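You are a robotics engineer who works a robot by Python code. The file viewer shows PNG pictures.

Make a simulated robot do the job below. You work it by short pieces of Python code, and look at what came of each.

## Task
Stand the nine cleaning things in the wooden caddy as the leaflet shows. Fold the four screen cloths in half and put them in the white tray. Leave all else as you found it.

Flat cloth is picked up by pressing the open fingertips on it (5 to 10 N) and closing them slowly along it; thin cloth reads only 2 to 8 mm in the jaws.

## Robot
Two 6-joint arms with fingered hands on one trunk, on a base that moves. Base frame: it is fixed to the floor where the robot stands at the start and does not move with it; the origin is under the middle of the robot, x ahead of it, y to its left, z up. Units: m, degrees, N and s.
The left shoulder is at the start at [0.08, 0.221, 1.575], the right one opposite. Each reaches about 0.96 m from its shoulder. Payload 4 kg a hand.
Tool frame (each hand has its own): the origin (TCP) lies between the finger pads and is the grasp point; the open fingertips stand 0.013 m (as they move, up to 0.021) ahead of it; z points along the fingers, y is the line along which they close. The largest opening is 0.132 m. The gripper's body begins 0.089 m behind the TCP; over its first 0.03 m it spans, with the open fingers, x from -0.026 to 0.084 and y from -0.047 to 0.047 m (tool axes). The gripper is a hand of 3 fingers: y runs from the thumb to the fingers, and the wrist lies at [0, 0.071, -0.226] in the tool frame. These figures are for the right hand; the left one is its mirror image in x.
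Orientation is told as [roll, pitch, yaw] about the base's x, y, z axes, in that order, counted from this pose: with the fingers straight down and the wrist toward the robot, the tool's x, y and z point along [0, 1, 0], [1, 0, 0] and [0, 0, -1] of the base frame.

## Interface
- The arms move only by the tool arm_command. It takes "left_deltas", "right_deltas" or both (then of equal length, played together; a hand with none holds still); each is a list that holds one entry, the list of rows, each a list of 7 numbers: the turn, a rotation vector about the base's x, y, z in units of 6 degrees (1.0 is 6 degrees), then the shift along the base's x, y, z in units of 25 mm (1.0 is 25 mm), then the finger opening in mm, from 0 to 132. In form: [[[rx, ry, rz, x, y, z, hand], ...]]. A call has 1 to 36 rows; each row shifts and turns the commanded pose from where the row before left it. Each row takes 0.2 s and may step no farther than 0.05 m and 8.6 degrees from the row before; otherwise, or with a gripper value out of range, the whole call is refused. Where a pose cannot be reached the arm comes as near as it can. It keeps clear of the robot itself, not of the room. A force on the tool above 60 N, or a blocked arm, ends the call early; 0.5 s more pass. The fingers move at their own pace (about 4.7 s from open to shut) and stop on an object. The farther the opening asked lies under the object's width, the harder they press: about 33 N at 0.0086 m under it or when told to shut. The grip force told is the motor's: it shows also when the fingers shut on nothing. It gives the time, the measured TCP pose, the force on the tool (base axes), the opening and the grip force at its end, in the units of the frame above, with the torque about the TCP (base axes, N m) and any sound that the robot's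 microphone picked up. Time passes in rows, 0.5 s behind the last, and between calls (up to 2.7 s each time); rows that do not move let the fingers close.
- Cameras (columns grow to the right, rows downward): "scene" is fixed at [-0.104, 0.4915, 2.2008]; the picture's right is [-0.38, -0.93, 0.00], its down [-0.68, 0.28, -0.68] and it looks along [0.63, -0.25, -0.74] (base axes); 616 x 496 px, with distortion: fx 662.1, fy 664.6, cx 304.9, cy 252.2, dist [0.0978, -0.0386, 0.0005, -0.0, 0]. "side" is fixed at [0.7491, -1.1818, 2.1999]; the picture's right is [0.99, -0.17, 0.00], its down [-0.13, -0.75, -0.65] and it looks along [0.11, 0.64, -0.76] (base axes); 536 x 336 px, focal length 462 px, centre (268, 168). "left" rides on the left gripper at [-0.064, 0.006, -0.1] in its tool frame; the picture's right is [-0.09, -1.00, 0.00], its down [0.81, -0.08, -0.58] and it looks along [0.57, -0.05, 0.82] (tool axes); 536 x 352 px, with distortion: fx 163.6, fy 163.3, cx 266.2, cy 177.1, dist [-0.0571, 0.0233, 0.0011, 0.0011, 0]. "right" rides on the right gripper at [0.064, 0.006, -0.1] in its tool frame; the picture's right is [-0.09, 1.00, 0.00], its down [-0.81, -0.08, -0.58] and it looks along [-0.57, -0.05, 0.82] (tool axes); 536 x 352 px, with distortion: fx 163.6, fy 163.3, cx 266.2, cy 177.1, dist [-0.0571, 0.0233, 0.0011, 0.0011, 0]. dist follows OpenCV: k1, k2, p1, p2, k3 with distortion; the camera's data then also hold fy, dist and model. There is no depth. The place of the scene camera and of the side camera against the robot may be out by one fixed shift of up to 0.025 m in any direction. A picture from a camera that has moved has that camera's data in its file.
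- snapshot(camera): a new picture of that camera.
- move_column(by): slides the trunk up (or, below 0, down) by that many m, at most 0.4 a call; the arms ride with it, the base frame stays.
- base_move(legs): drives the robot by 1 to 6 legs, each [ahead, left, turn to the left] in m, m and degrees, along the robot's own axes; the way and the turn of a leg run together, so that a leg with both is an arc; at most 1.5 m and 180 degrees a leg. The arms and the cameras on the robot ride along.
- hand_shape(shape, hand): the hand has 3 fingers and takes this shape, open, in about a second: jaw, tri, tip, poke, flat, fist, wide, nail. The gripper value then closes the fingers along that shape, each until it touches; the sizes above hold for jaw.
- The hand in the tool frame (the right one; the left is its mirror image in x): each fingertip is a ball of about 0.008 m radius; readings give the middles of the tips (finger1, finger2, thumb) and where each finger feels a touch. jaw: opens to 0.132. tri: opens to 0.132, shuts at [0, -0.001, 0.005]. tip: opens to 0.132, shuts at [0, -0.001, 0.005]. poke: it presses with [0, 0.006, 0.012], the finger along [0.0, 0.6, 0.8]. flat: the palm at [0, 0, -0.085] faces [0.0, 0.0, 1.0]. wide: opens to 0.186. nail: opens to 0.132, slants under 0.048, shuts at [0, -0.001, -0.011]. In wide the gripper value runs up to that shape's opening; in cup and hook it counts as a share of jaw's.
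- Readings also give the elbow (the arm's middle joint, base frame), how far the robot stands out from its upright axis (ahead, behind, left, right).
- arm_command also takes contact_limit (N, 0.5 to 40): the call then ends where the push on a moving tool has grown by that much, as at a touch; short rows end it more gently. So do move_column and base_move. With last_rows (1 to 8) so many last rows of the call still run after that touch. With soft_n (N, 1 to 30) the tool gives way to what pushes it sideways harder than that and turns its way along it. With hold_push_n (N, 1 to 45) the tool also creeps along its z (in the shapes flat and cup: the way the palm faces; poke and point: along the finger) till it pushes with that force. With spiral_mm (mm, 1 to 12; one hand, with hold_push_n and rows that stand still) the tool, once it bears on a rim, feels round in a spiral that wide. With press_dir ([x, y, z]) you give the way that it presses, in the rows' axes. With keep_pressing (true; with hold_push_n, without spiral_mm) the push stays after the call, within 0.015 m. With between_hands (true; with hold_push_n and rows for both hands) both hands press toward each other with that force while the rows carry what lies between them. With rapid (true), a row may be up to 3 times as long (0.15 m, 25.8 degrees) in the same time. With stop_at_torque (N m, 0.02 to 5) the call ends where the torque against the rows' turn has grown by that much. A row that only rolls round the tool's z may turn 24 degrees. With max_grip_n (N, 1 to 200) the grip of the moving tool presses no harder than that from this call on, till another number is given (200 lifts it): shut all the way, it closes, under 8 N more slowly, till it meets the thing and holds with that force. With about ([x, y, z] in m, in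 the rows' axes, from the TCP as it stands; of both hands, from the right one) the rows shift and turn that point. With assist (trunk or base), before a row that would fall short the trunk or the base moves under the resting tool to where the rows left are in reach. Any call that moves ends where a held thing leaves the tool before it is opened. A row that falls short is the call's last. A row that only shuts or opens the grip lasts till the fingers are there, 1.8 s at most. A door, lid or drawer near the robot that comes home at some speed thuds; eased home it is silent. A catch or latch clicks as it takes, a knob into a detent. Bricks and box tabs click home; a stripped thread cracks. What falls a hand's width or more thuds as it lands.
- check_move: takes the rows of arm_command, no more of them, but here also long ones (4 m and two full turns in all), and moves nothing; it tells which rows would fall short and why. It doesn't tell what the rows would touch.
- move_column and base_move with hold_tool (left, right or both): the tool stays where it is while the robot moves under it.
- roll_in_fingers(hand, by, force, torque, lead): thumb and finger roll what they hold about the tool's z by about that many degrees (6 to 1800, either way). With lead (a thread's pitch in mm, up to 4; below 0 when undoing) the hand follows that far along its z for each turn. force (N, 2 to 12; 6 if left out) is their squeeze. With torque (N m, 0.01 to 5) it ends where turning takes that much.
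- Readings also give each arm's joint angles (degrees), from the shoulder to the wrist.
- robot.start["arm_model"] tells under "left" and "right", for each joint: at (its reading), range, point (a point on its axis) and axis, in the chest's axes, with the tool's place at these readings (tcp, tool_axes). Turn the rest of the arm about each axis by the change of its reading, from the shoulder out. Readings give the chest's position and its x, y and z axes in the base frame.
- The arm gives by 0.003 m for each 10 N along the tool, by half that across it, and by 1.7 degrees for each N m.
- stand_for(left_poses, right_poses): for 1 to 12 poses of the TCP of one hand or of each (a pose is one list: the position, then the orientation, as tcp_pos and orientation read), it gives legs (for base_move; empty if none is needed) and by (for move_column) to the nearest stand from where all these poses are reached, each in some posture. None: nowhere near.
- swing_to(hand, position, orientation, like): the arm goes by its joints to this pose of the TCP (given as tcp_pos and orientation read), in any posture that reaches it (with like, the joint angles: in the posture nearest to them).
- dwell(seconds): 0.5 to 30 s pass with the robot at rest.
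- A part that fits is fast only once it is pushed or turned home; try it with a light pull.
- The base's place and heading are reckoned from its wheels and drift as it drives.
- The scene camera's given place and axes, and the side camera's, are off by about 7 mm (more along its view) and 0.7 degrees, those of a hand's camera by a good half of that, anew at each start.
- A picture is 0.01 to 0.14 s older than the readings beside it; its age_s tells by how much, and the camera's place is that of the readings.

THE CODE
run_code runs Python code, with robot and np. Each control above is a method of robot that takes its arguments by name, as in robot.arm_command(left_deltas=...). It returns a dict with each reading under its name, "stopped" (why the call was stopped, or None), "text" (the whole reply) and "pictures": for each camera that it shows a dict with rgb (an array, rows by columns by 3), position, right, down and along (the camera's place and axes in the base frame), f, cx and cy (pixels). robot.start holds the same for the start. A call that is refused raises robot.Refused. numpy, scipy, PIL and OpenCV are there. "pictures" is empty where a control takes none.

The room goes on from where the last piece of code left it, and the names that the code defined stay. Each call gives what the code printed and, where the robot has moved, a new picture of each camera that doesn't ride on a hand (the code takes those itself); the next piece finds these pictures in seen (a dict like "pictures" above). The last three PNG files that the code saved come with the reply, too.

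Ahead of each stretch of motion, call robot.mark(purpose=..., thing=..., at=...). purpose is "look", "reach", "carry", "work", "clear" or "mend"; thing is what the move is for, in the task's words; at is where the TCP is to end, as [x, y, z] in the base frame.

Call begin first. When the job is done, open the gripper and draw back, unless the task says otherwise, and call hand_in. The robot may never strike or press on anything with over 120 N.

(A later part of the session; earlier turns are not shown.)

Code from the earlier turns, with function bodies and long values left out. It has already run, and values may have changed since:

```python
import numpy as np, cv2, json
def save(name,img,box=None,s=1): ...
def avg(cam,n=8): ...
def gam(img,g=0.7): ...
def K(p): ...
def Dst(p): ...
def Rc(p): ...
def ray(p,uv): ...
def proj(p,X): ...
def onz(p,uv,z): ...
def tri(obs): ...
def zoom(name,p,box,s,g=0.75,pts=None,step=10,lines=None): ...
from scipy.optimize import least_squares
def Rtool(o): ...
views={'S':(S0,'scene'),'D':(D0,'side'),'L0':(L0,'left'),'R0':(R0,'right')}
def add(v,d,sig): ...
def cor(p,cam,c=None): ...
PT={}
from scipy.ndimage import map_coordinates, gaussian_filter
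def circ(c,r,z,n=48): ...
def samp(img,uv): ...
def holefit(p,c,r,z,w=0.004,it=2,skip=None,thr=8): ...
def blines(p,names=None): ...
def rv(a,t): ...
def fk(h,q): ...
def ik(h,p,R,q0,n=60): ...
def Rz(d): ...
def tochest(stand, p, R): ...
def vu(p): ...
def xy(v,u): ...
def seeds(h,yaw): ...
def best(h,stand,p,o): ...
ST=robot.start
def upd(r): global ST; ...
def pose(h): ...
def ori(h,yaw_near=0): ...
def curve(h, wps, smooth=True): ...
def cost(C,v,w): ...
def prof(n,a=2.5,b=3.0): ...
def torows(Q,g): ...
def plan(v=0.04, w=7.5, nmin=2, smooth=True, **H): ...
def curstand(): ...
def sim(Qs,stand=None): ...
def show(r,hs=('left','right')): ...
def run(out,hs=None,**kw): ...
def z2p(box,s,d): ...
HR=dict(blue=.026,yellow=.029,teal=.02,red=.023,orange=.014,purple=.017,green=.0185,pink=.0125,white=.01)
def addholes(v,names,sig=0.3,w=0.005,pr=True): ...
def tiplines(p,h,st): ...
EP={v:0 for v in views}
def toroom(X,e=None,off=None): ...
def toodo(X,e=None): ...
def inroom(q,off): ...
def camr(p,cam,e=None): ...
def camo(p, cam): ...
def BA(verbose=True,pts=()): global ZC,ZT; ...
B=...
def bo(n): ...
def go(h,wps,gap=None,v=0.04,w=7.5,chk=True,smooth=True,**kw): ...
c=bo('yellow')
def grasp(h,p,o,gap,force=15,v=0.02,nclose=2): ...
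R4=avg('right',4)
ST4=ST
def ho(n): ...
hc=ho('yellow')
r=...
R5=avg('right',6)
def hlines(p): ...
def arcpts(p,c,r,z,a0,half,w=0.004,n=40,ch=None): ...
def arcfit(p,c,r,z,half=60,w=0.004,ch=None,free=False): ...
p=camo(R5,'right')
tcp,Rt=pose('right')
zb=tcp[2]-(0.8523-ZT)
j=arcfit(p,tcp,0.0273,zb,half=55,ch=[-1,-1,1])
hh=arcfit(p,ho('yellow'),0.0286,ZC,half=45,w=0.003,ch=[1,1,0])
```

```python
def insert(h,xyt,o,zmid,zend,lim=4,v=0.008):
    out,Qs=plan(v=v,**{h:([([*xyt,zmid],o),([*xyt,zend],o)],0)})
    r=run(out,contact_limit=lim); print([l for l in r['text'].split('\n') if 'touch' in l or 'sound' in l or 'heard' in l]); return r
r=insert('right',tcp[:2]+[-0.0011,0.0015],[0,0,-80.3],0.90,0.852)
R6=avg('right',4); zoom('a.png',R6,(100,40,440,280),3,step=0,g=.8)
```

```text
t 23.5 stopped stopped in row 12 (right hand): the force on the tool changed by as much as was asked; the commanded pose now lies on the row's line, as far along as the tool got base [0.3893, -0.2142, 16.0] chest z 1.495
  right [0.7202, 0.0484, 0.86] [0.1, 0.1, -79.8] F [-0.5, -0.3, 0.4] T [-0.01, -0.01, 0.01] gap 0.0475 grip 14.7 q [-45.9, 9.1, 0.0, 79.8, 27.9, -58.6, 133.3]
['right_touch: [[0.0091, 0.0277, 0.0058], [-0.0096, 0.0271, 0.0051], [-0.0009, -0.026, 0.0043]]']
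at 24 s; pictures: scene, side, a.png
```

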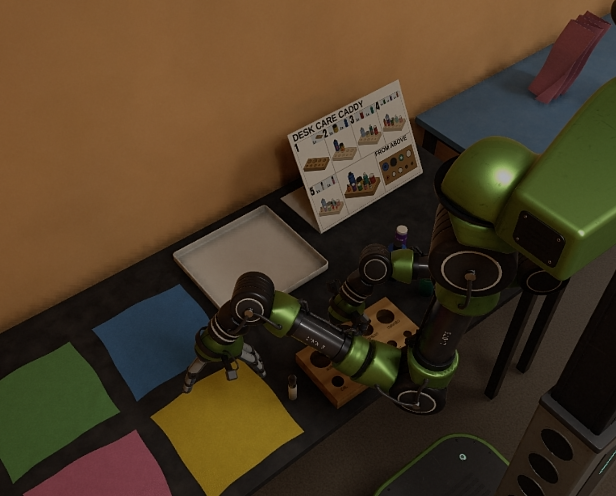

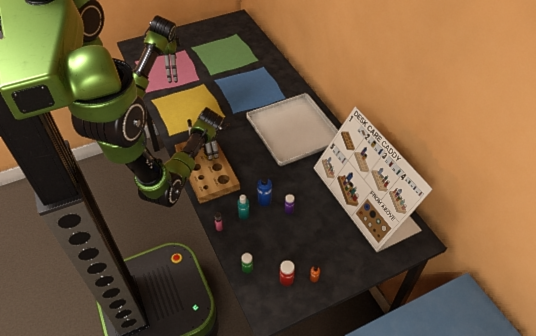

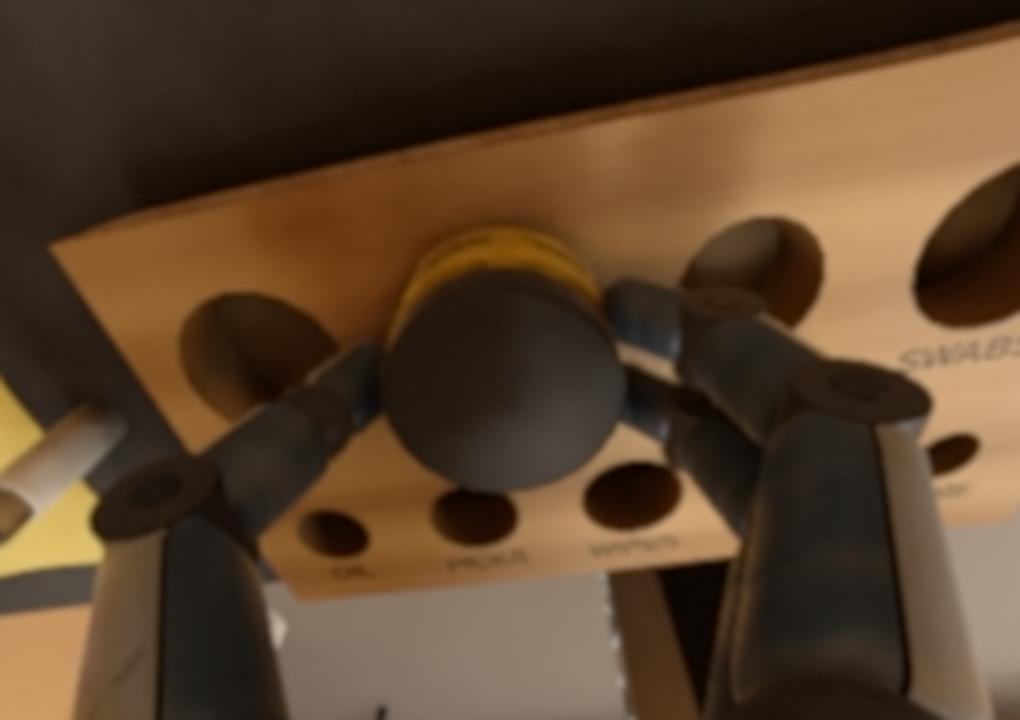

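```python
def leave(h,gap,wps,gap2=None,hold=2,v=0.045,w=7.5):
    out,Qs=plan(v=v,w=w,**{h:(wps,gap)})
    rows=out[h+'_deltas'][0]
    if gap2 is not None:
        z0=Qs[h][0,2]
        for i,rw in enumerate(rows):
            if Qs[h][i,2]>z0+0.055 or i>len(rows)//2: 
                for rr in rows[i:]: rr[6]=float(gap2)
                break
    out[h+'_deltas'][0]=[[0,0,0,0,0,0,gap]]*hold+rows
    c=robot.check_move(**out)['text']
    if 'fall short' in c: print(c); sim(Qs); raise RuntimeError('short')
    return run(out)
for n in B:
    if n in PT: B[n][0]=PT[n][:2].copy()
c=bo('blue'); t=pose('right')[0]
robot.mark(purpose='clear',thing='yellow gel jar',at=[float(t[0]),float(t[1]),0.92])
o,_=plan(right=([([t[0],t[1],0.92],[0,0,-80])],66))
robot.mark(purpose='reach',thing='blue air can',at=[*map(float,c),0.898])
r=leave('right',66,[([t[0],t[1],0.91],[0,0,-80]),([0.80,-0.05,0.975],[0,0,-84]),([*c,0.955],[0,0,-88])],72)
R7=avg('right',4); ST7=ST
zoom('a.png',R7,(130,40,430,300),4,step=10,g=.7,lines=blines(camr(R7,'right'),['blue','teal','purple','pink']))
p=cor(R4,'right'); t4=np.array(ST4['right_tcp_pos']); Rt4=Rtool(ST4['right_orientation'])
def ontoolx(uv,x):
    o,d=ray(p,uv); o=Rt4.T@(o-t4); d=Rt4.T@d; return ((o+d*(x-o[0])/d[0])*1000).round(1)
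for nm,uv,x in[('f1 dip',(342,141),.022),('f1 dip outer',(355,141),.022),('f1 pip',(386,168),.024),('f1 pip outer',(411,174),.024),('f1 prox outer',(422,215),.02),('th dip',(208,174),.010),('th pip',(153,205),.012),('th pip outer',(132,212),.012)]: print(nm,ontoolx(uv,x))
```

```text
t 28.1 stopped None base [0.3893, -0.2142, 16.0] chest z 1.4951
  right [0.8976, -0.1797, 0.9546] [0.0, 0.0, -88.1] F [0.0, 0.6, 0.0] T [-0.07, 0.02, 0.02] gap 0.0713 grip 0.1 q [-7.0, 4.4, 0.0, 101.5, 36.9, -89.2, 116.0]
f1 dip [ 22.   43.  -19.6]
f1 dip outer [ 22.   49.5 -20.8]
f1 pip [ 24.   47.4 -51.1]
f1 pip outer [ 24.   53.3 -55.9]
f1 prox outer [ 20.   47.5 -70.8]
th dip [ 10.  -33.6 -23.8]
th pip [ 12.  -51.6 -49.8]
th pip outer [ 12.  -59.5 -53.6]
at 28 s; pictures: scene, side, a.png
```

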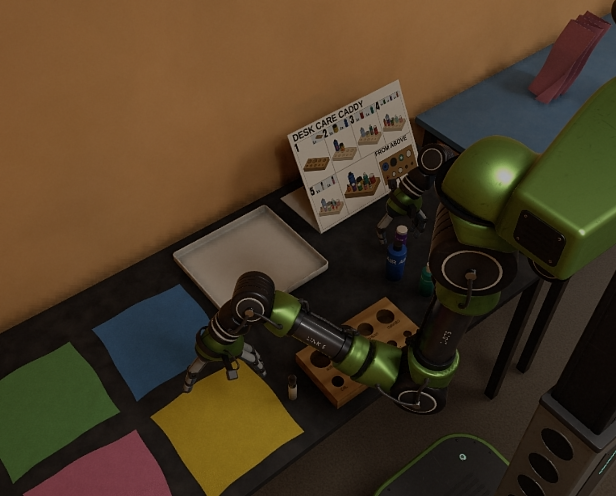

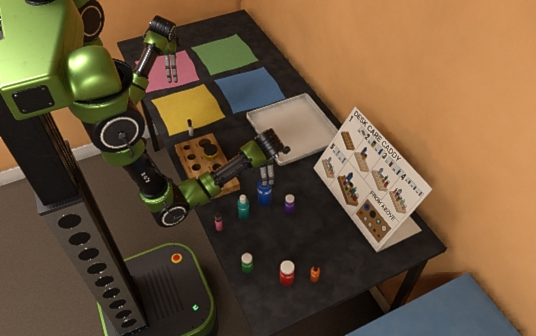

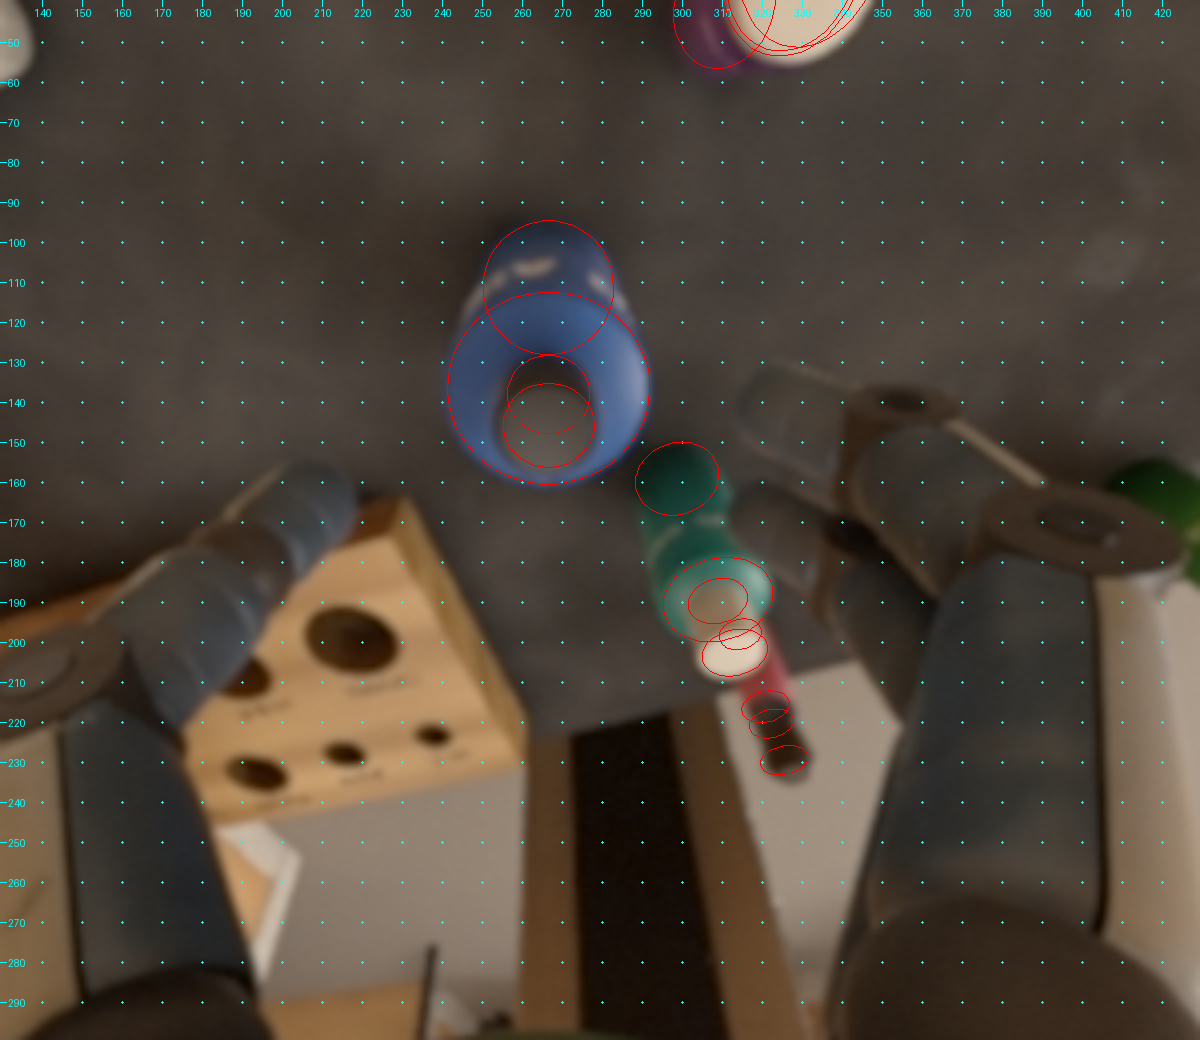

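```python
r=grasp('right',[*c,0.895],[0,0,-88],66)
GZ=r['right_tcp_pos'][2]-ZT
assert len(r.get('right_touch',[]))==3 and 0.035<r['right_finger_gap']<0.05
hc=ho('blue'); robot.mark(purpose='carry',thing='blue air can',at=[*map(float,hc),0.903])
r=go('right',[([c[0]-0.003,c[1]+0.008,0.94],[0,0,-88]),([0.85,-0.02,0.985],[0,0,-84]),([0.76,0.11,0.985],[0,0,-80]),([*hc,0.96],[0,0,-78])],0,v=0.045)
def held(h,n,rb,parts=None,half=55,ch=None,box=(215,75,320,205)):
    im=avg(h,6); p=camo(im,h); tcp,Rt=pose(h); zb=tcp[2]-GZ
    j=arcfit(p,tcp,rb,zb,half=half,ch=ch,w=0.004); print('bottom',j[0].round(4),'res %.2f n %d'%(j[2]*1000,j[3]),'in tool',(Rt.T@(np.r_[j[0],zb]-tcp)*1000).round(1),'hole',ho(n).round(4))
    L=[proj(p,circ(j[0],rb,zb)),proj(p,circ(ho(n),HR[n],ZC))]+[proj(p,circ(j[0],r_,zb+b)) for r_,a,b in B[n][1]]
    zoom('a.png',im,box,9,step=0,g=.7,lines=L); zoom('b.png',im,(60,20,480,300),3,step=0,g=.8,lines=hlines(camr(im,h)))
    return im,p,j[0]
HR=dict(blue=.0257,yellow=.0287,teal=.0197,red=.0227,orange=.0139,purple=.0167,green=.0182,pink=.0122,white=.0099)
R8,p,jb=held('right','blue',0.0243,ch=[1,0.3,-1]); ST8=ST
print(r['right_touch'])
```

```text
t 31.5 stopped None base [0.3893, -0.2142, 16.0] chest z 1.4951
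  right [0.8984, -0.1797, 0.895] [0.0, 0.0, -88.1] F [-0.5, 0.4, -0.1] T [-0.09, -0.07, -0.02] gap 0.043 grip 14.4 q [-7.0, 3.8, 0.0, 92.2, 37.4, -81.4, 110.1]
[[0.0126, 0.0289, 0.0046], [-0.0119, 0.0305, 0.0043], [-0.0004, -0.0281, 0.0048]]
['right_touch: [[0.0091, 0.0245, 0.0048], [-0.0095, 0.0241, 0.0051], [0.0001, -0.0227, 0.0042]]']
t 34.6 stopped None base [0.3893, -0.2142, 16.0] chest z 1.4951
  right [0.7012, 0.1185, 0.9603] [-0.3, 0.1, -78.1] F [0.9, -0.2, -1.4] T [0.04, 0.14, 0.02] gap 0.0427 grip 14.7 q [-51.4, 18.1, 0.0, 84.3, 23.2, -69.3, 143.7]
bottom [0.706 0.119] res 0.06 n 40 in tool [ 5.3  0.6 93.8] hole [0.7012 0.1175]
[[0.009, 0.0242, 0.0042], [-0.0094, 0.0246, 0.0049], [0.0008, -0.0235, 0.0041]]
at 35 s; pictures: scene, side, a.png, b.png
```

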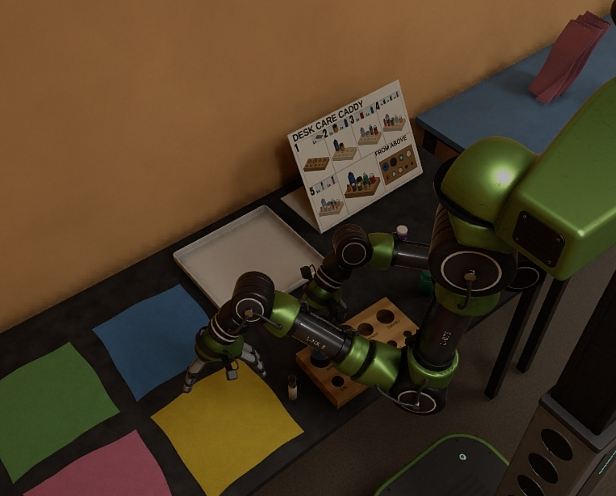

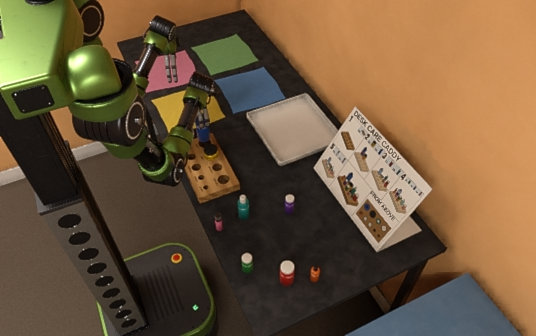

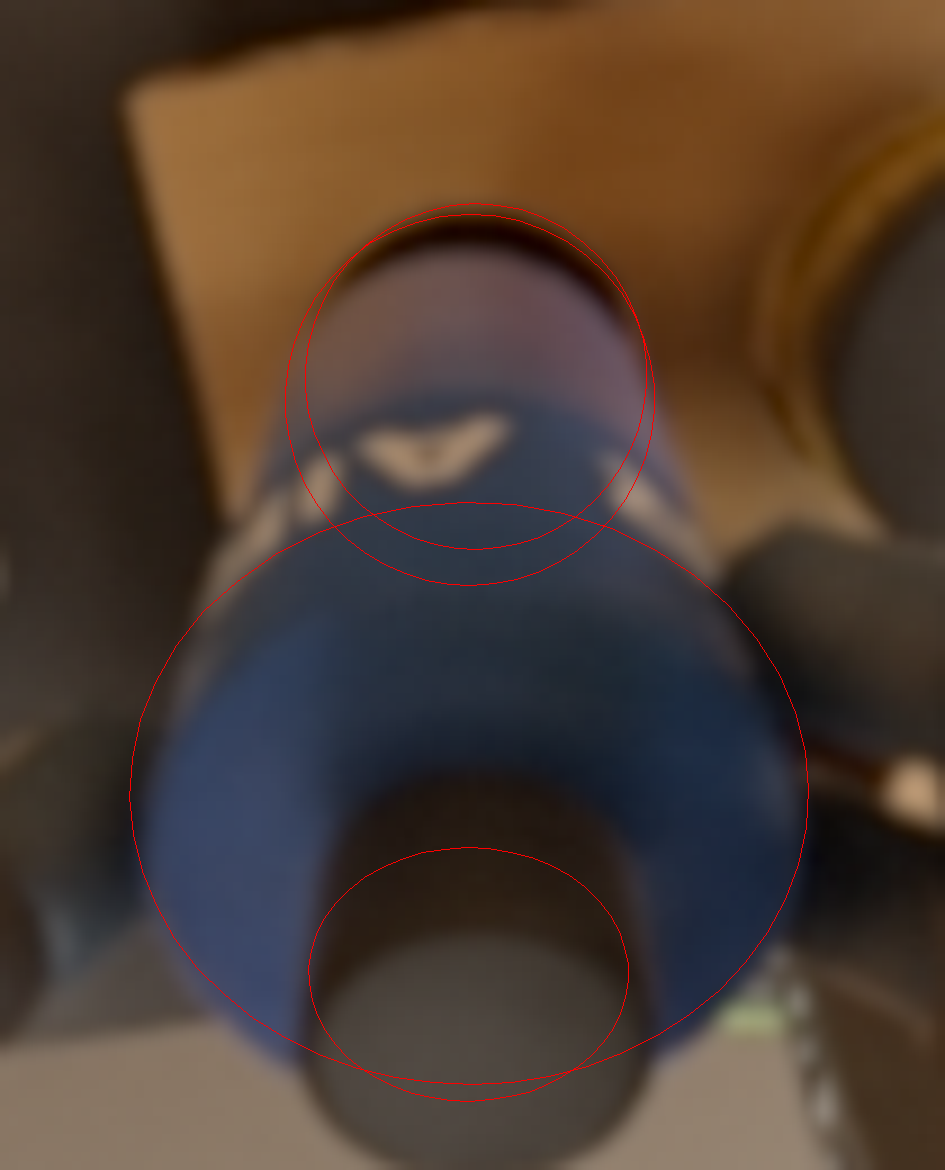

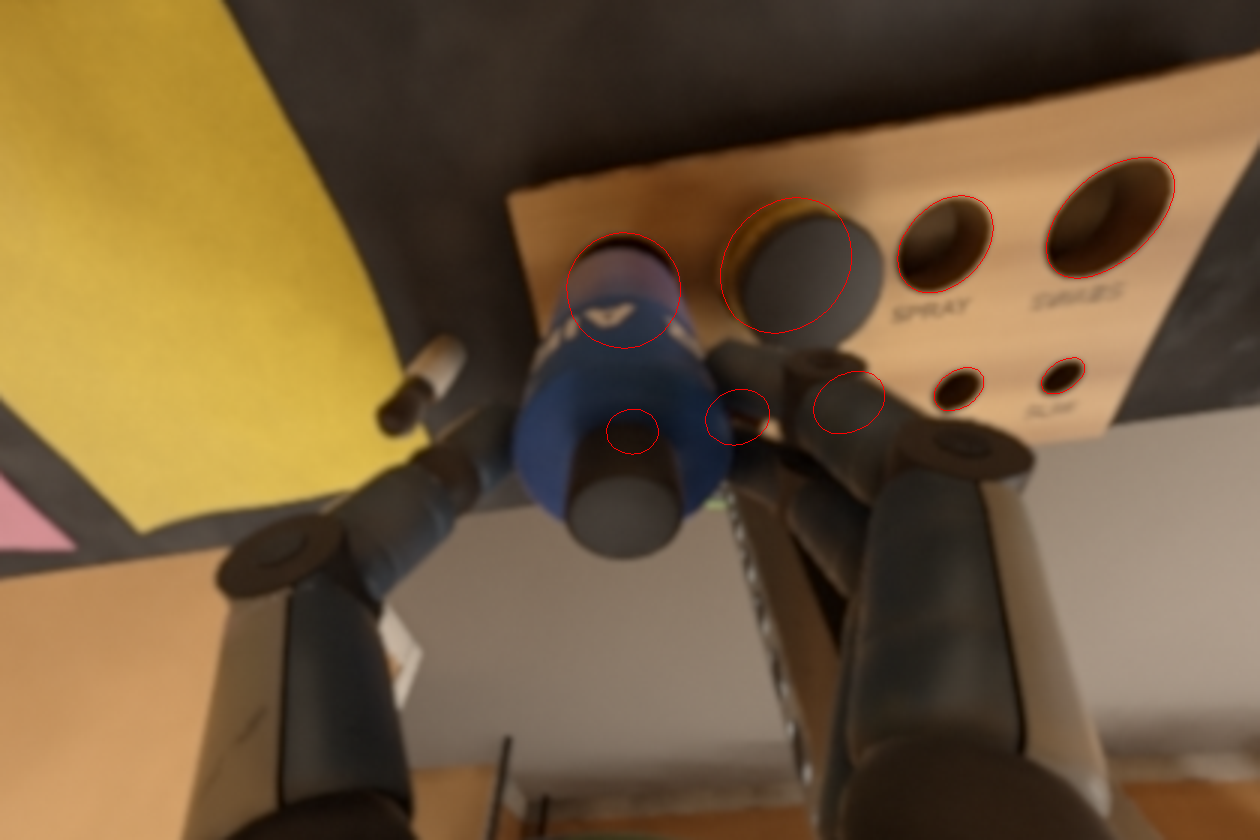

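```python
tcp,Rt=pose('right'); zb=tcp[2]-GZ
j=arcfit(p,tcp,0.0243,zb,half=45,ch=[-1,-1,-1]); print(j,(Rt.T@(np.r_[j[0],zb]-tcp)*1000).round(1))
print(arcfit(p,ho('blue'),0.0255,ZC,half=35,w=0.003,ch=[1,1,0]))
views['R8']=(R8,'right'); EP['R8']=1; addholes('R8',['teal','red','pink','white'],w=0.003)
print((toodo(PT['h_teal'])-PT['h_teal'])*1000)
zoom('a.png',R8,(215,75,320,215),8,step=0,g=.7,lines=[proj(p,circ(j[0],.0243,zb)),proj(p,circ(j[0],.0243,zb+.103)),proj(p,circ(j[0],.0105,zb+.124))])
```

```text
(array([0.701683  , 0.11898439]), np.float64(0.0243), np.float64(4.619108889214463e-05), 40) [ 1.1 -0.2 93.8]
(array([0.70026127, 0.11816353]), np.float64(0.0255), np.float64(5.537596115143435e-05), 40)
R8 teal [-4.4  2.7] dia 38.6 res 0.07 n 72
R8 red [-3.9  2.7] dia 44.7 res 0.10 n 72
R8 pink [-4.5  2.2] dia 22.7 res 0.15 n 72
R8 white [-4.3  1.8] dia 18.8 res 0.18 n 72
[-4.01092617  2.01743462  0.        ]
at 35 s; pictures: a.png
```

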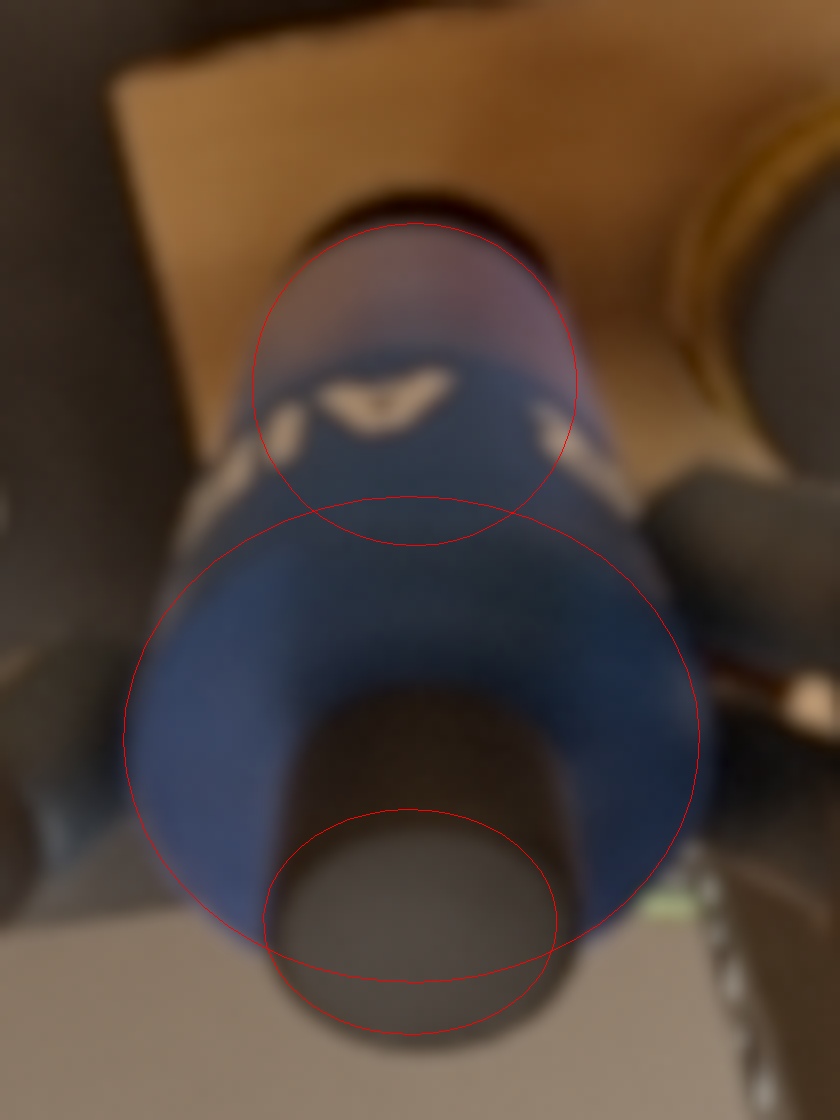

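```python
ZF=ZT+0.0077
r=insert('right',tcp[:2]+[-0.0007,-0.0008],[0,0,-78],ZC+GZ+0.012,ZF+GZ-0.004)
print('above floor',r['right_tcp_pos'][2]-GZ-ZF)
```

```text
t 38.1 stopped stopped in row 11 (right hand): the force on the tool changed by as much as was asked; the commanded pose now lies on the row's line, as far along as the tool got base [0.3893, -0.2142, 16.0] chest z 1.4951
  right [0.7006, 0.1176, 0.9027] [0.0, -0.2, -78.1] F [-0.7, 0.4, 0.8] T [-0.08, -0.04, 0.0] gap 0.043 grip 14.8 q [-51.6, 17.8, 0.0, 75.2, 24.4, -60.7, 139.7]
['right_touch: [[0.0089, 0.0236, 0.0055], [-0.0103, 0.0249, 0.0054], [-0.0002, -0.0222, 0.0046]]']
above floor -1.1102230246251565e-16
at 38 s; pictures: scene, side
```

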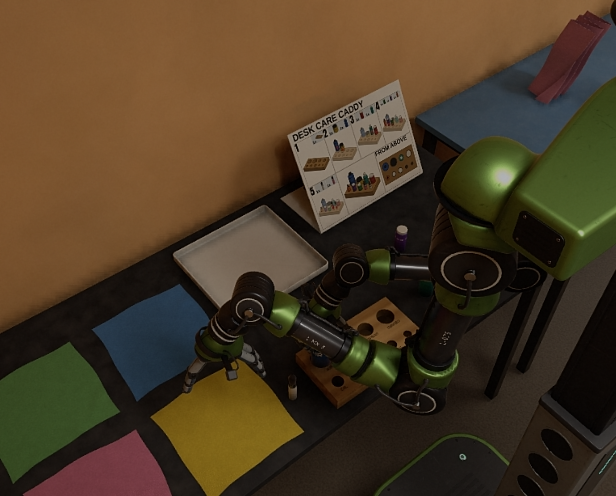

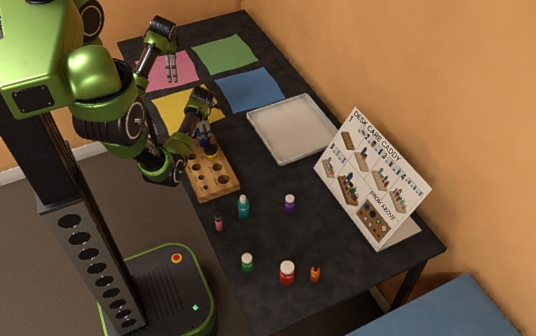

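```python
c=bo('red'); t=pose('right')[0]
robot.mark(purpose='reach',thing='red swab jar',at=[*map(float,c),0.871])
r=leave('right',60,[([t[0],t[1],0.955],[0,0,-78]),([0.77,-0.02,0.985],[0,0,-86]),([0.89,-0.36,0.965],[0,0,-104]),([*c,0.92],[0,0,-108])],66,v=0.048)
R9=avg('right',4); ST9=ST
zoom('a.png',R9,(130,20,430,280),4,step=10,g=.7,lines=blines(camr(R9,'right'),['red','teal','green','pink','orange']))
```

```text
t 43.4 stopped None base [0.3893, -0.2142, 16.0] chest z 1.4951
  right [0.9175, -0.5072, 0.9205] [0.1, 0.1, -107.7] F [-0.9, 1.2, -0.1] T [-0.2, -0.12, -0.03] gap 0.0648 grip 0.0 q [40.1, 3.6, 0.0, 96.6, 40.9, -101.8, 91.7]
at 43 s; pictures: scene, side, a.png
```

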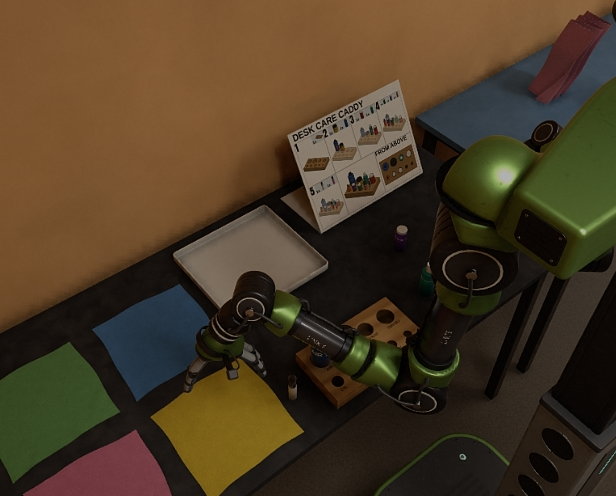

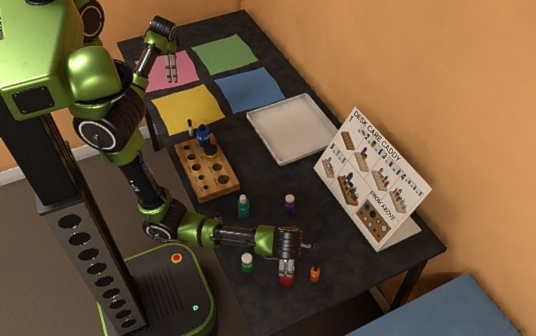

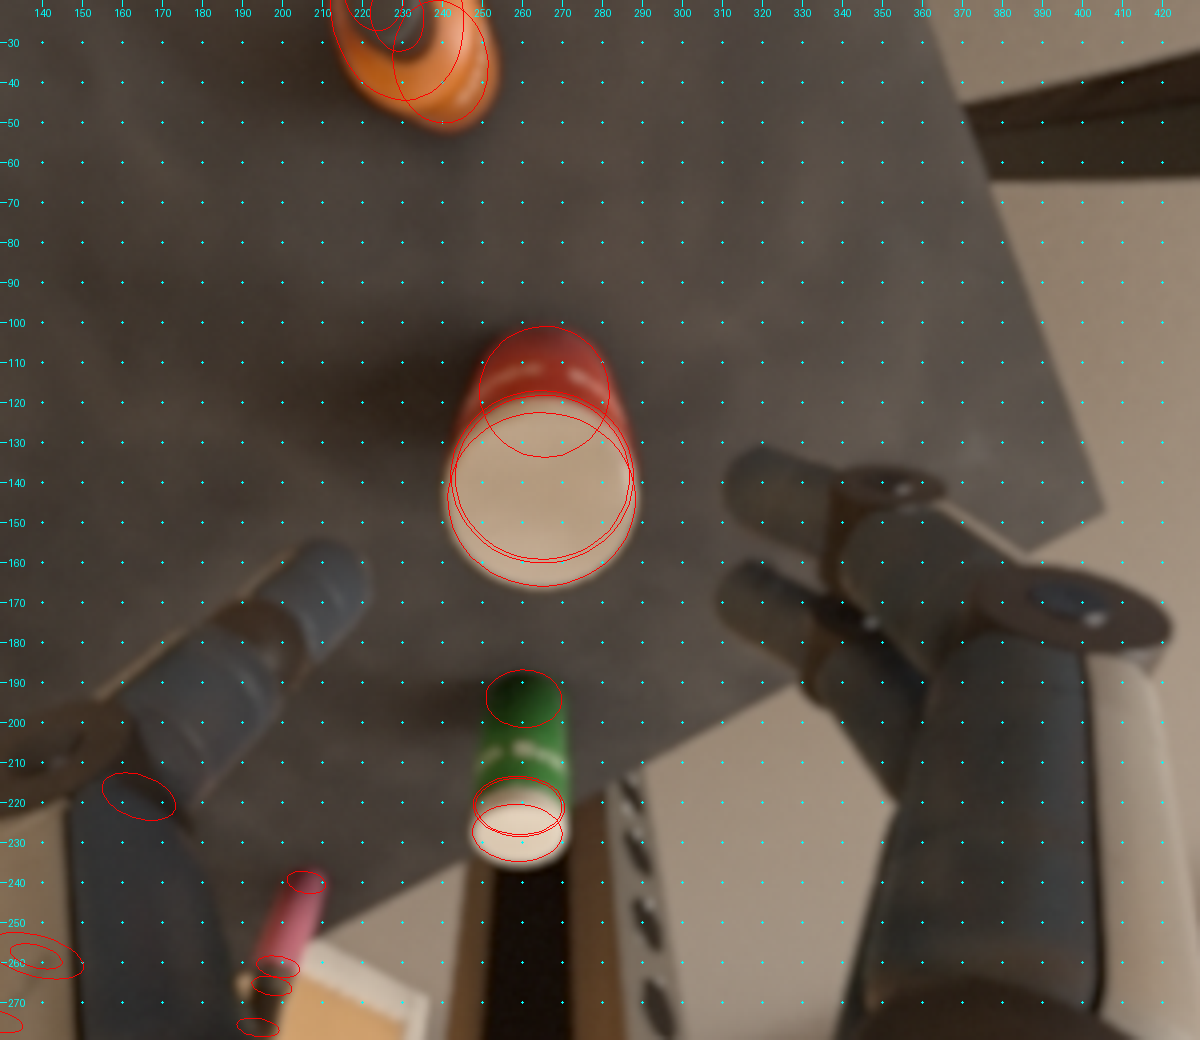

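```python
r=grasp('right',[*c,0.872],[0,0,-108],60)
GZ=r['right_tcp_pos'][2]-ZT
assert len(r.get('right_touch',[]))==3 and 0.03<r['right_finger_gap']<0.046
hc=ho('red'); robot.mark(purpose='carry',thing='red swab jar',at=[*map(float,hc),0.88])
r=go('right',[([c[0]-0.003,c[1]+0.01,0.92],[0,0,-108]),([0.895,-0.27,0.975],[0,0,-98]),([0.82,-0.11,0.97],[0,0,-87]),([*hc,ZC+GZ+0.035],[0,0,-83])],0,v=0.045)
R10,p,jb=held('right','red',0.0213,half=45,ch=[-1,0,0]); ST10=ST
print(arcfit(p,ho('red'),0.0225,ZC,half=40,w=0.003,ch=[1,1,0])); print(r['right_touch'])
```

```text
t 46.4 stopped None base [0.3893, -0.2142, 16.0] chest z 1.4951
  right [0.918, -0.5055, 0.8712] [0.1, 0.0, -107.7] F [-0.4, 0.6, -0.2] T [-0.11, -0.04, 0.0] gap 0.0377 grip 15.3 q [39.8, 3.6, 0.0, 88.4, 40.0, -95.4, 86.5]
[[0.0119, 0.0272, 0.0054], [-0.012, 0.0261, 0.0047], [0.0001, -0.0263, 0.003]]
['right_touch: [[0.009, 0.0221, 0.005], [-0.0095, 0.021, 0.0048], [-0.0003, -0.0201, 0.0035]]']
t 50.0 stopped None base [0.3893, -0.2142, 16.0] chest z 1.4951
  right [0.7565, -0.0808, 0.9412] [-0.2, -0.2, -83.4] F [-0.2, 0.0, -1.0] T [0.03, 0.0, 0.0] gap 0.0372 grip 14.8 q [-31.2, -4.1, 0.0, 108.6, 30.0, -77.9, 131.2]
bottom [ 0.7568 -0.0802] res 0.09 n 40 in tool [ 0.6 -0.8 70. ] hole [ 0.7568 -0.0819]
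(array([ 0.75630199, -0.08117417]), np.float64(0.0225), np.float64(3.6515134365439766e-05), 40)
[[0.0094, 0.0217, 0.0043], [-0.0093, 0.0206, 0.0046], [0.0, -0.0201, 0.0026]]
at 50 s; pictures: scene, side, a.png, b.png
```

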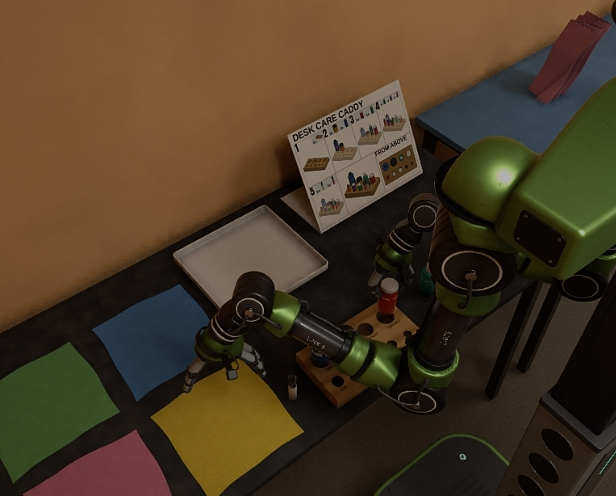

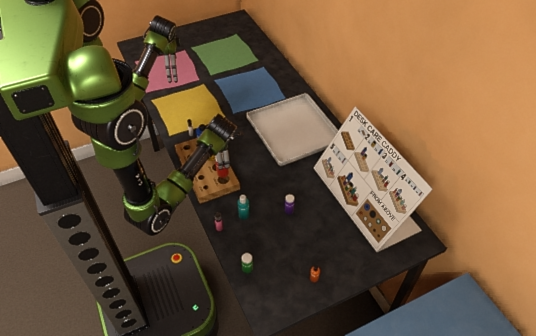

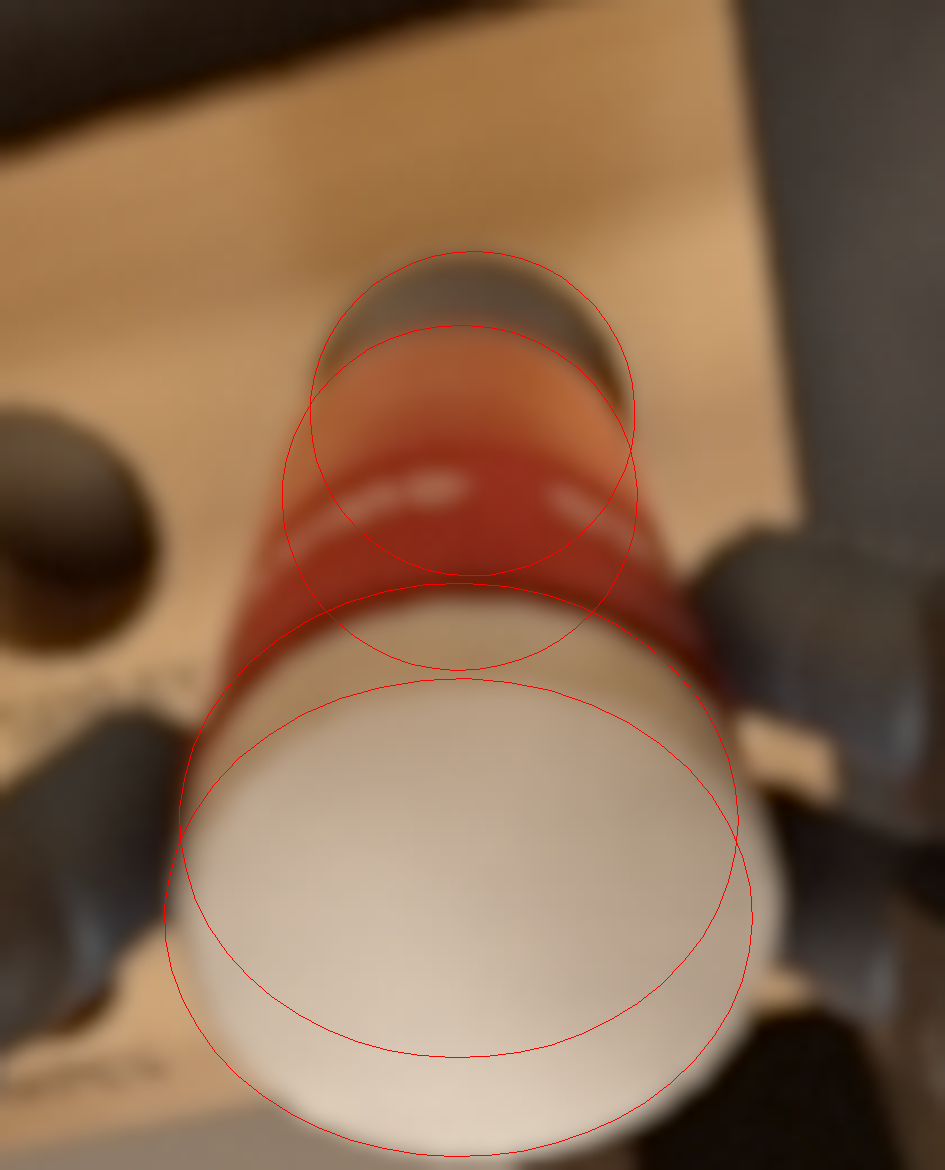

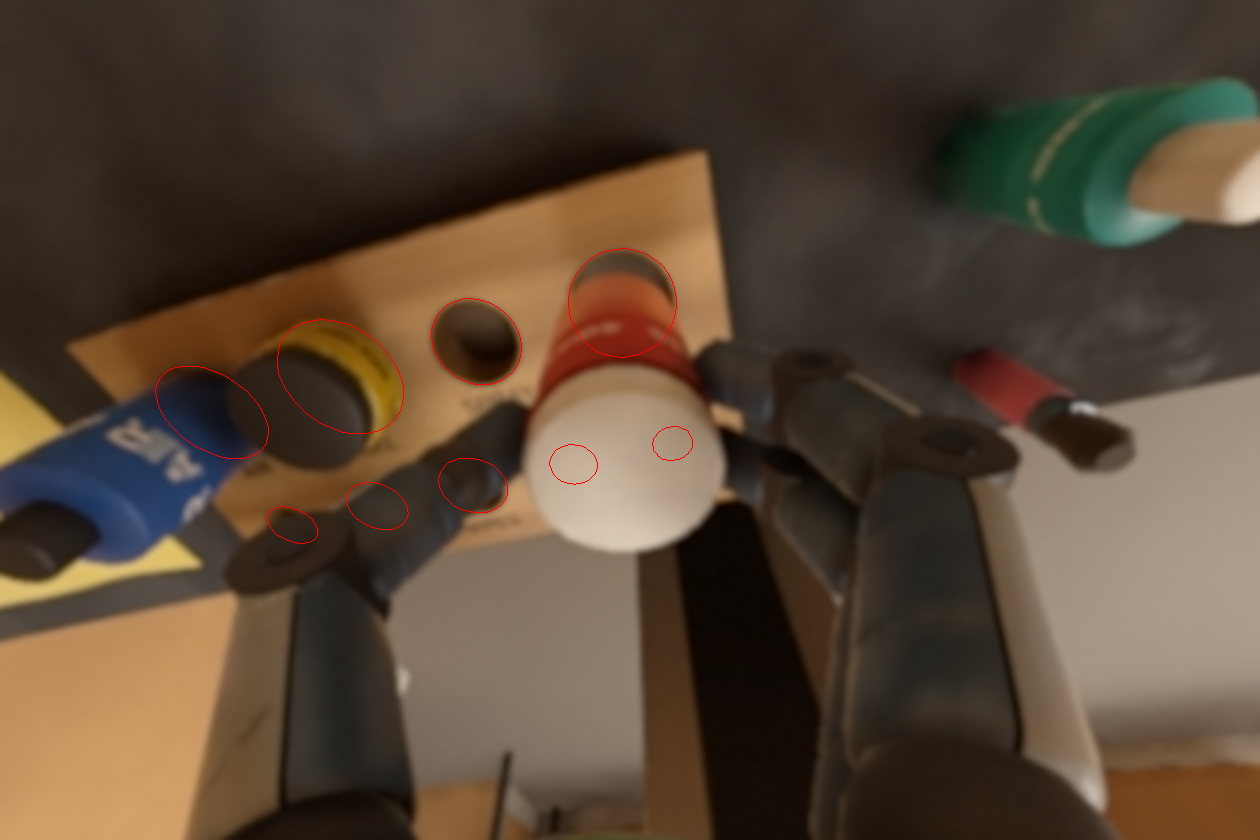

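```python
tcp=pose('right')[0]
r=insert('right',tcp[:2]+[-0.0002,-0.0009],[0,0,-83.3],ZC+GZ+0.012,ZF+GZ-0.004)
d=r['right_tcp_pos'][2]-GZ-ZF; print('above floor',d); assert abs(d)<0.003
c=bo('teal'); t=pose('right')[0]
robot.mark(purpose='reach',thing='teal spray bottle',at=[*map(float,c),0.882])
r=leave('right',54,[([t[0],t[1],0.925],[0,0,-83]),([0.785,-0.16,0.955],[0,0,-90]),([*c,0.94],[0,0,-95])],58,v=0.04)
R11=avg('right',4); ST11=ST
zoom('a.png',R11,(130,20,430,280),4,step=10,g=.7,lines=blines(camr(R11,'right'),['teal','green','pink']))
```

```text
t 53.6 stopped stopped in row 11 (right hand): the force on the tool changed by as much as was asked; the commanded pose now lies on the row's line, as far along as the tool got base [0.3893, -0.2142, 16.0] chest z 1.4951
  right [0.7573, -0.0818, 0.8784] [-0.1, 0.2, -83.4] F [-0.9, 0.0, 0.0] T [-0.06, -0.11, -0.01] gap 0.0384 grip 15.2 q [-30.9, -4.8, 0.0, 98.8, 32.0, -68.7, 125.1]
['right_touch: [[0.0087, 0.0202, 0.0035], [-0.0098, 0.0197, 0.0052], [-0.0003, -0.0207, 0.0033]]']
above floor -0.000500000000000056
t 57.0 stopped None base [0.3893, -0.2142, 16.0] chest z 1.4951
  right [0.8133, -0.2326, 0.9399] [0.3, 0.0, -94.8] F [-0.5, 1.0, 0.3] T [-0.2, -0.07, -0.03] gap 0.0578 grip 0.0 q [-4.7, -12.1, 0.0, 116.0, 35.6, -85.0, 118.1]
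at 57 s; pictures: scene, side, a.png
```

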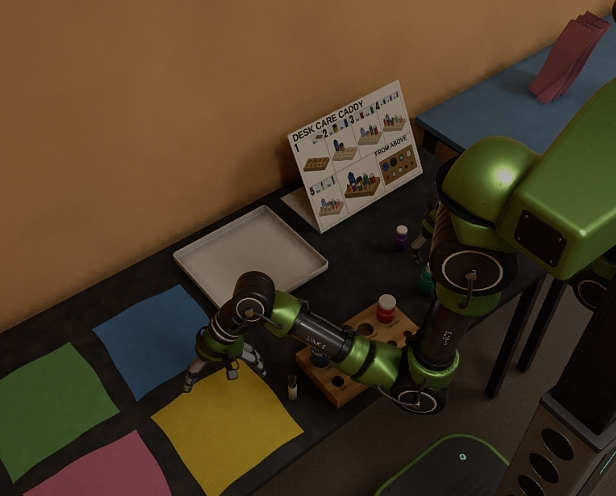

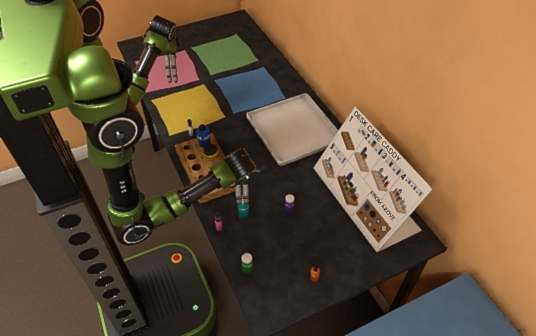

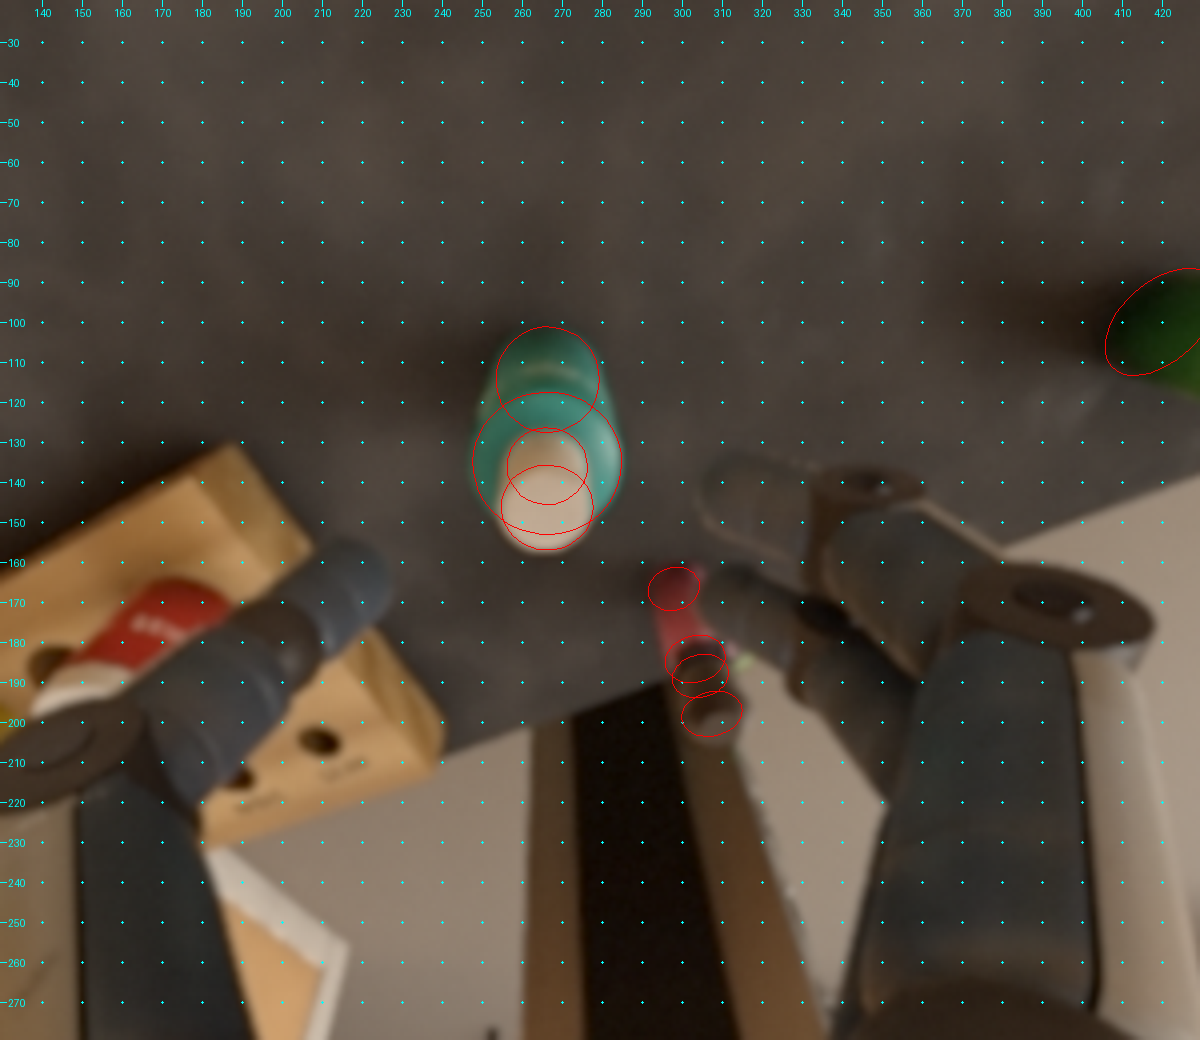

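```python
r=grasp('right',[*c,0.880],[0,0,-95],54)
GZ=r['right_tcp_pos'][2]-ZT
assert len(r.get('right_touch',[]))==3 and 0.025<r['right_finger_gap']<0.04
hc=ho('teal'); robot.mark(purpose='carry',thing='teal spray bottle',at=[*map(float,hc),0.888])
r=go('right',[([c[0]+0.002,c[1]+0.008,0.92],[0,0,-93]),([0.83,-0.11,0.96],[0,0,-82]),([0.795,-0.018,0.962],[0,0,-76]),([*hc,ZC+GZ+0.035],[0,0,-75])],0,v=0.04)
R12,p,jb=held('right','teal',0.0183,half=45,ch=[0,-1,-0.5]); ST12=ST
print(arcfit(p,ho('teal'),0.0195,ZC,half=40,w=0.003,ch=[1,1,0])); print(r['right_touch'])
```

```text
t 60.2 stopped None base [0.3893, -0.2142, 16.0] chest z 1.4951
  right [0.8135, -0.2331, 0.8794] [-0.2, 0.0, -95.2] F [-0.2, 0.5, 0.0] T [-0.14, -0.06, 0.0] gap 0.0312 grip 15.4 q [-4.6, -12.3, 0.0, 106.1, 36.6, -77.0, 112.6]
[[0.0122, 0.0233, 0.0053], [-0.0122, 0.0231, 0.0052], [0.0004, -0.0229, 0.0033]]
['right_touch: [[0.0078, 0.0185, 0.0053], [-0.0094, 0.0182, 0.0042], [0.0003, -0.0166, 0.0033]]']
t 62.9 stopped None base [0.3893, -0.2142, 16.0] chest z 1.4951
  right [0.7398, -0.0176, 0.9496] [0.1, -0.3, -75.0] F [0.1, 0.2, -1.1] T [-0.02, 0.01, -0.01] gap 0.031 grip 14.6 q [-38.5, 3.0, 0.0, 102.3, 30.2, -79.0, 130.4]
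bottom [ 0.7408 -0.0164] res 0.14 n 40 in tool [ 1.1 -1.3 78.2] hole [ 0.739  -0.0182]
(array([ 0.73888335, -0.01745439]), np.float64(0.0195), np.float64(0.00011972781654638956), 40)
[[0.0077, 0.0172, 0.0048], [-0.0102, 0.0183, 0.0052], [0.0002, -0.0171, 0.0028]]
at 63 s; pictures: scene, side, a.png, b.png
```

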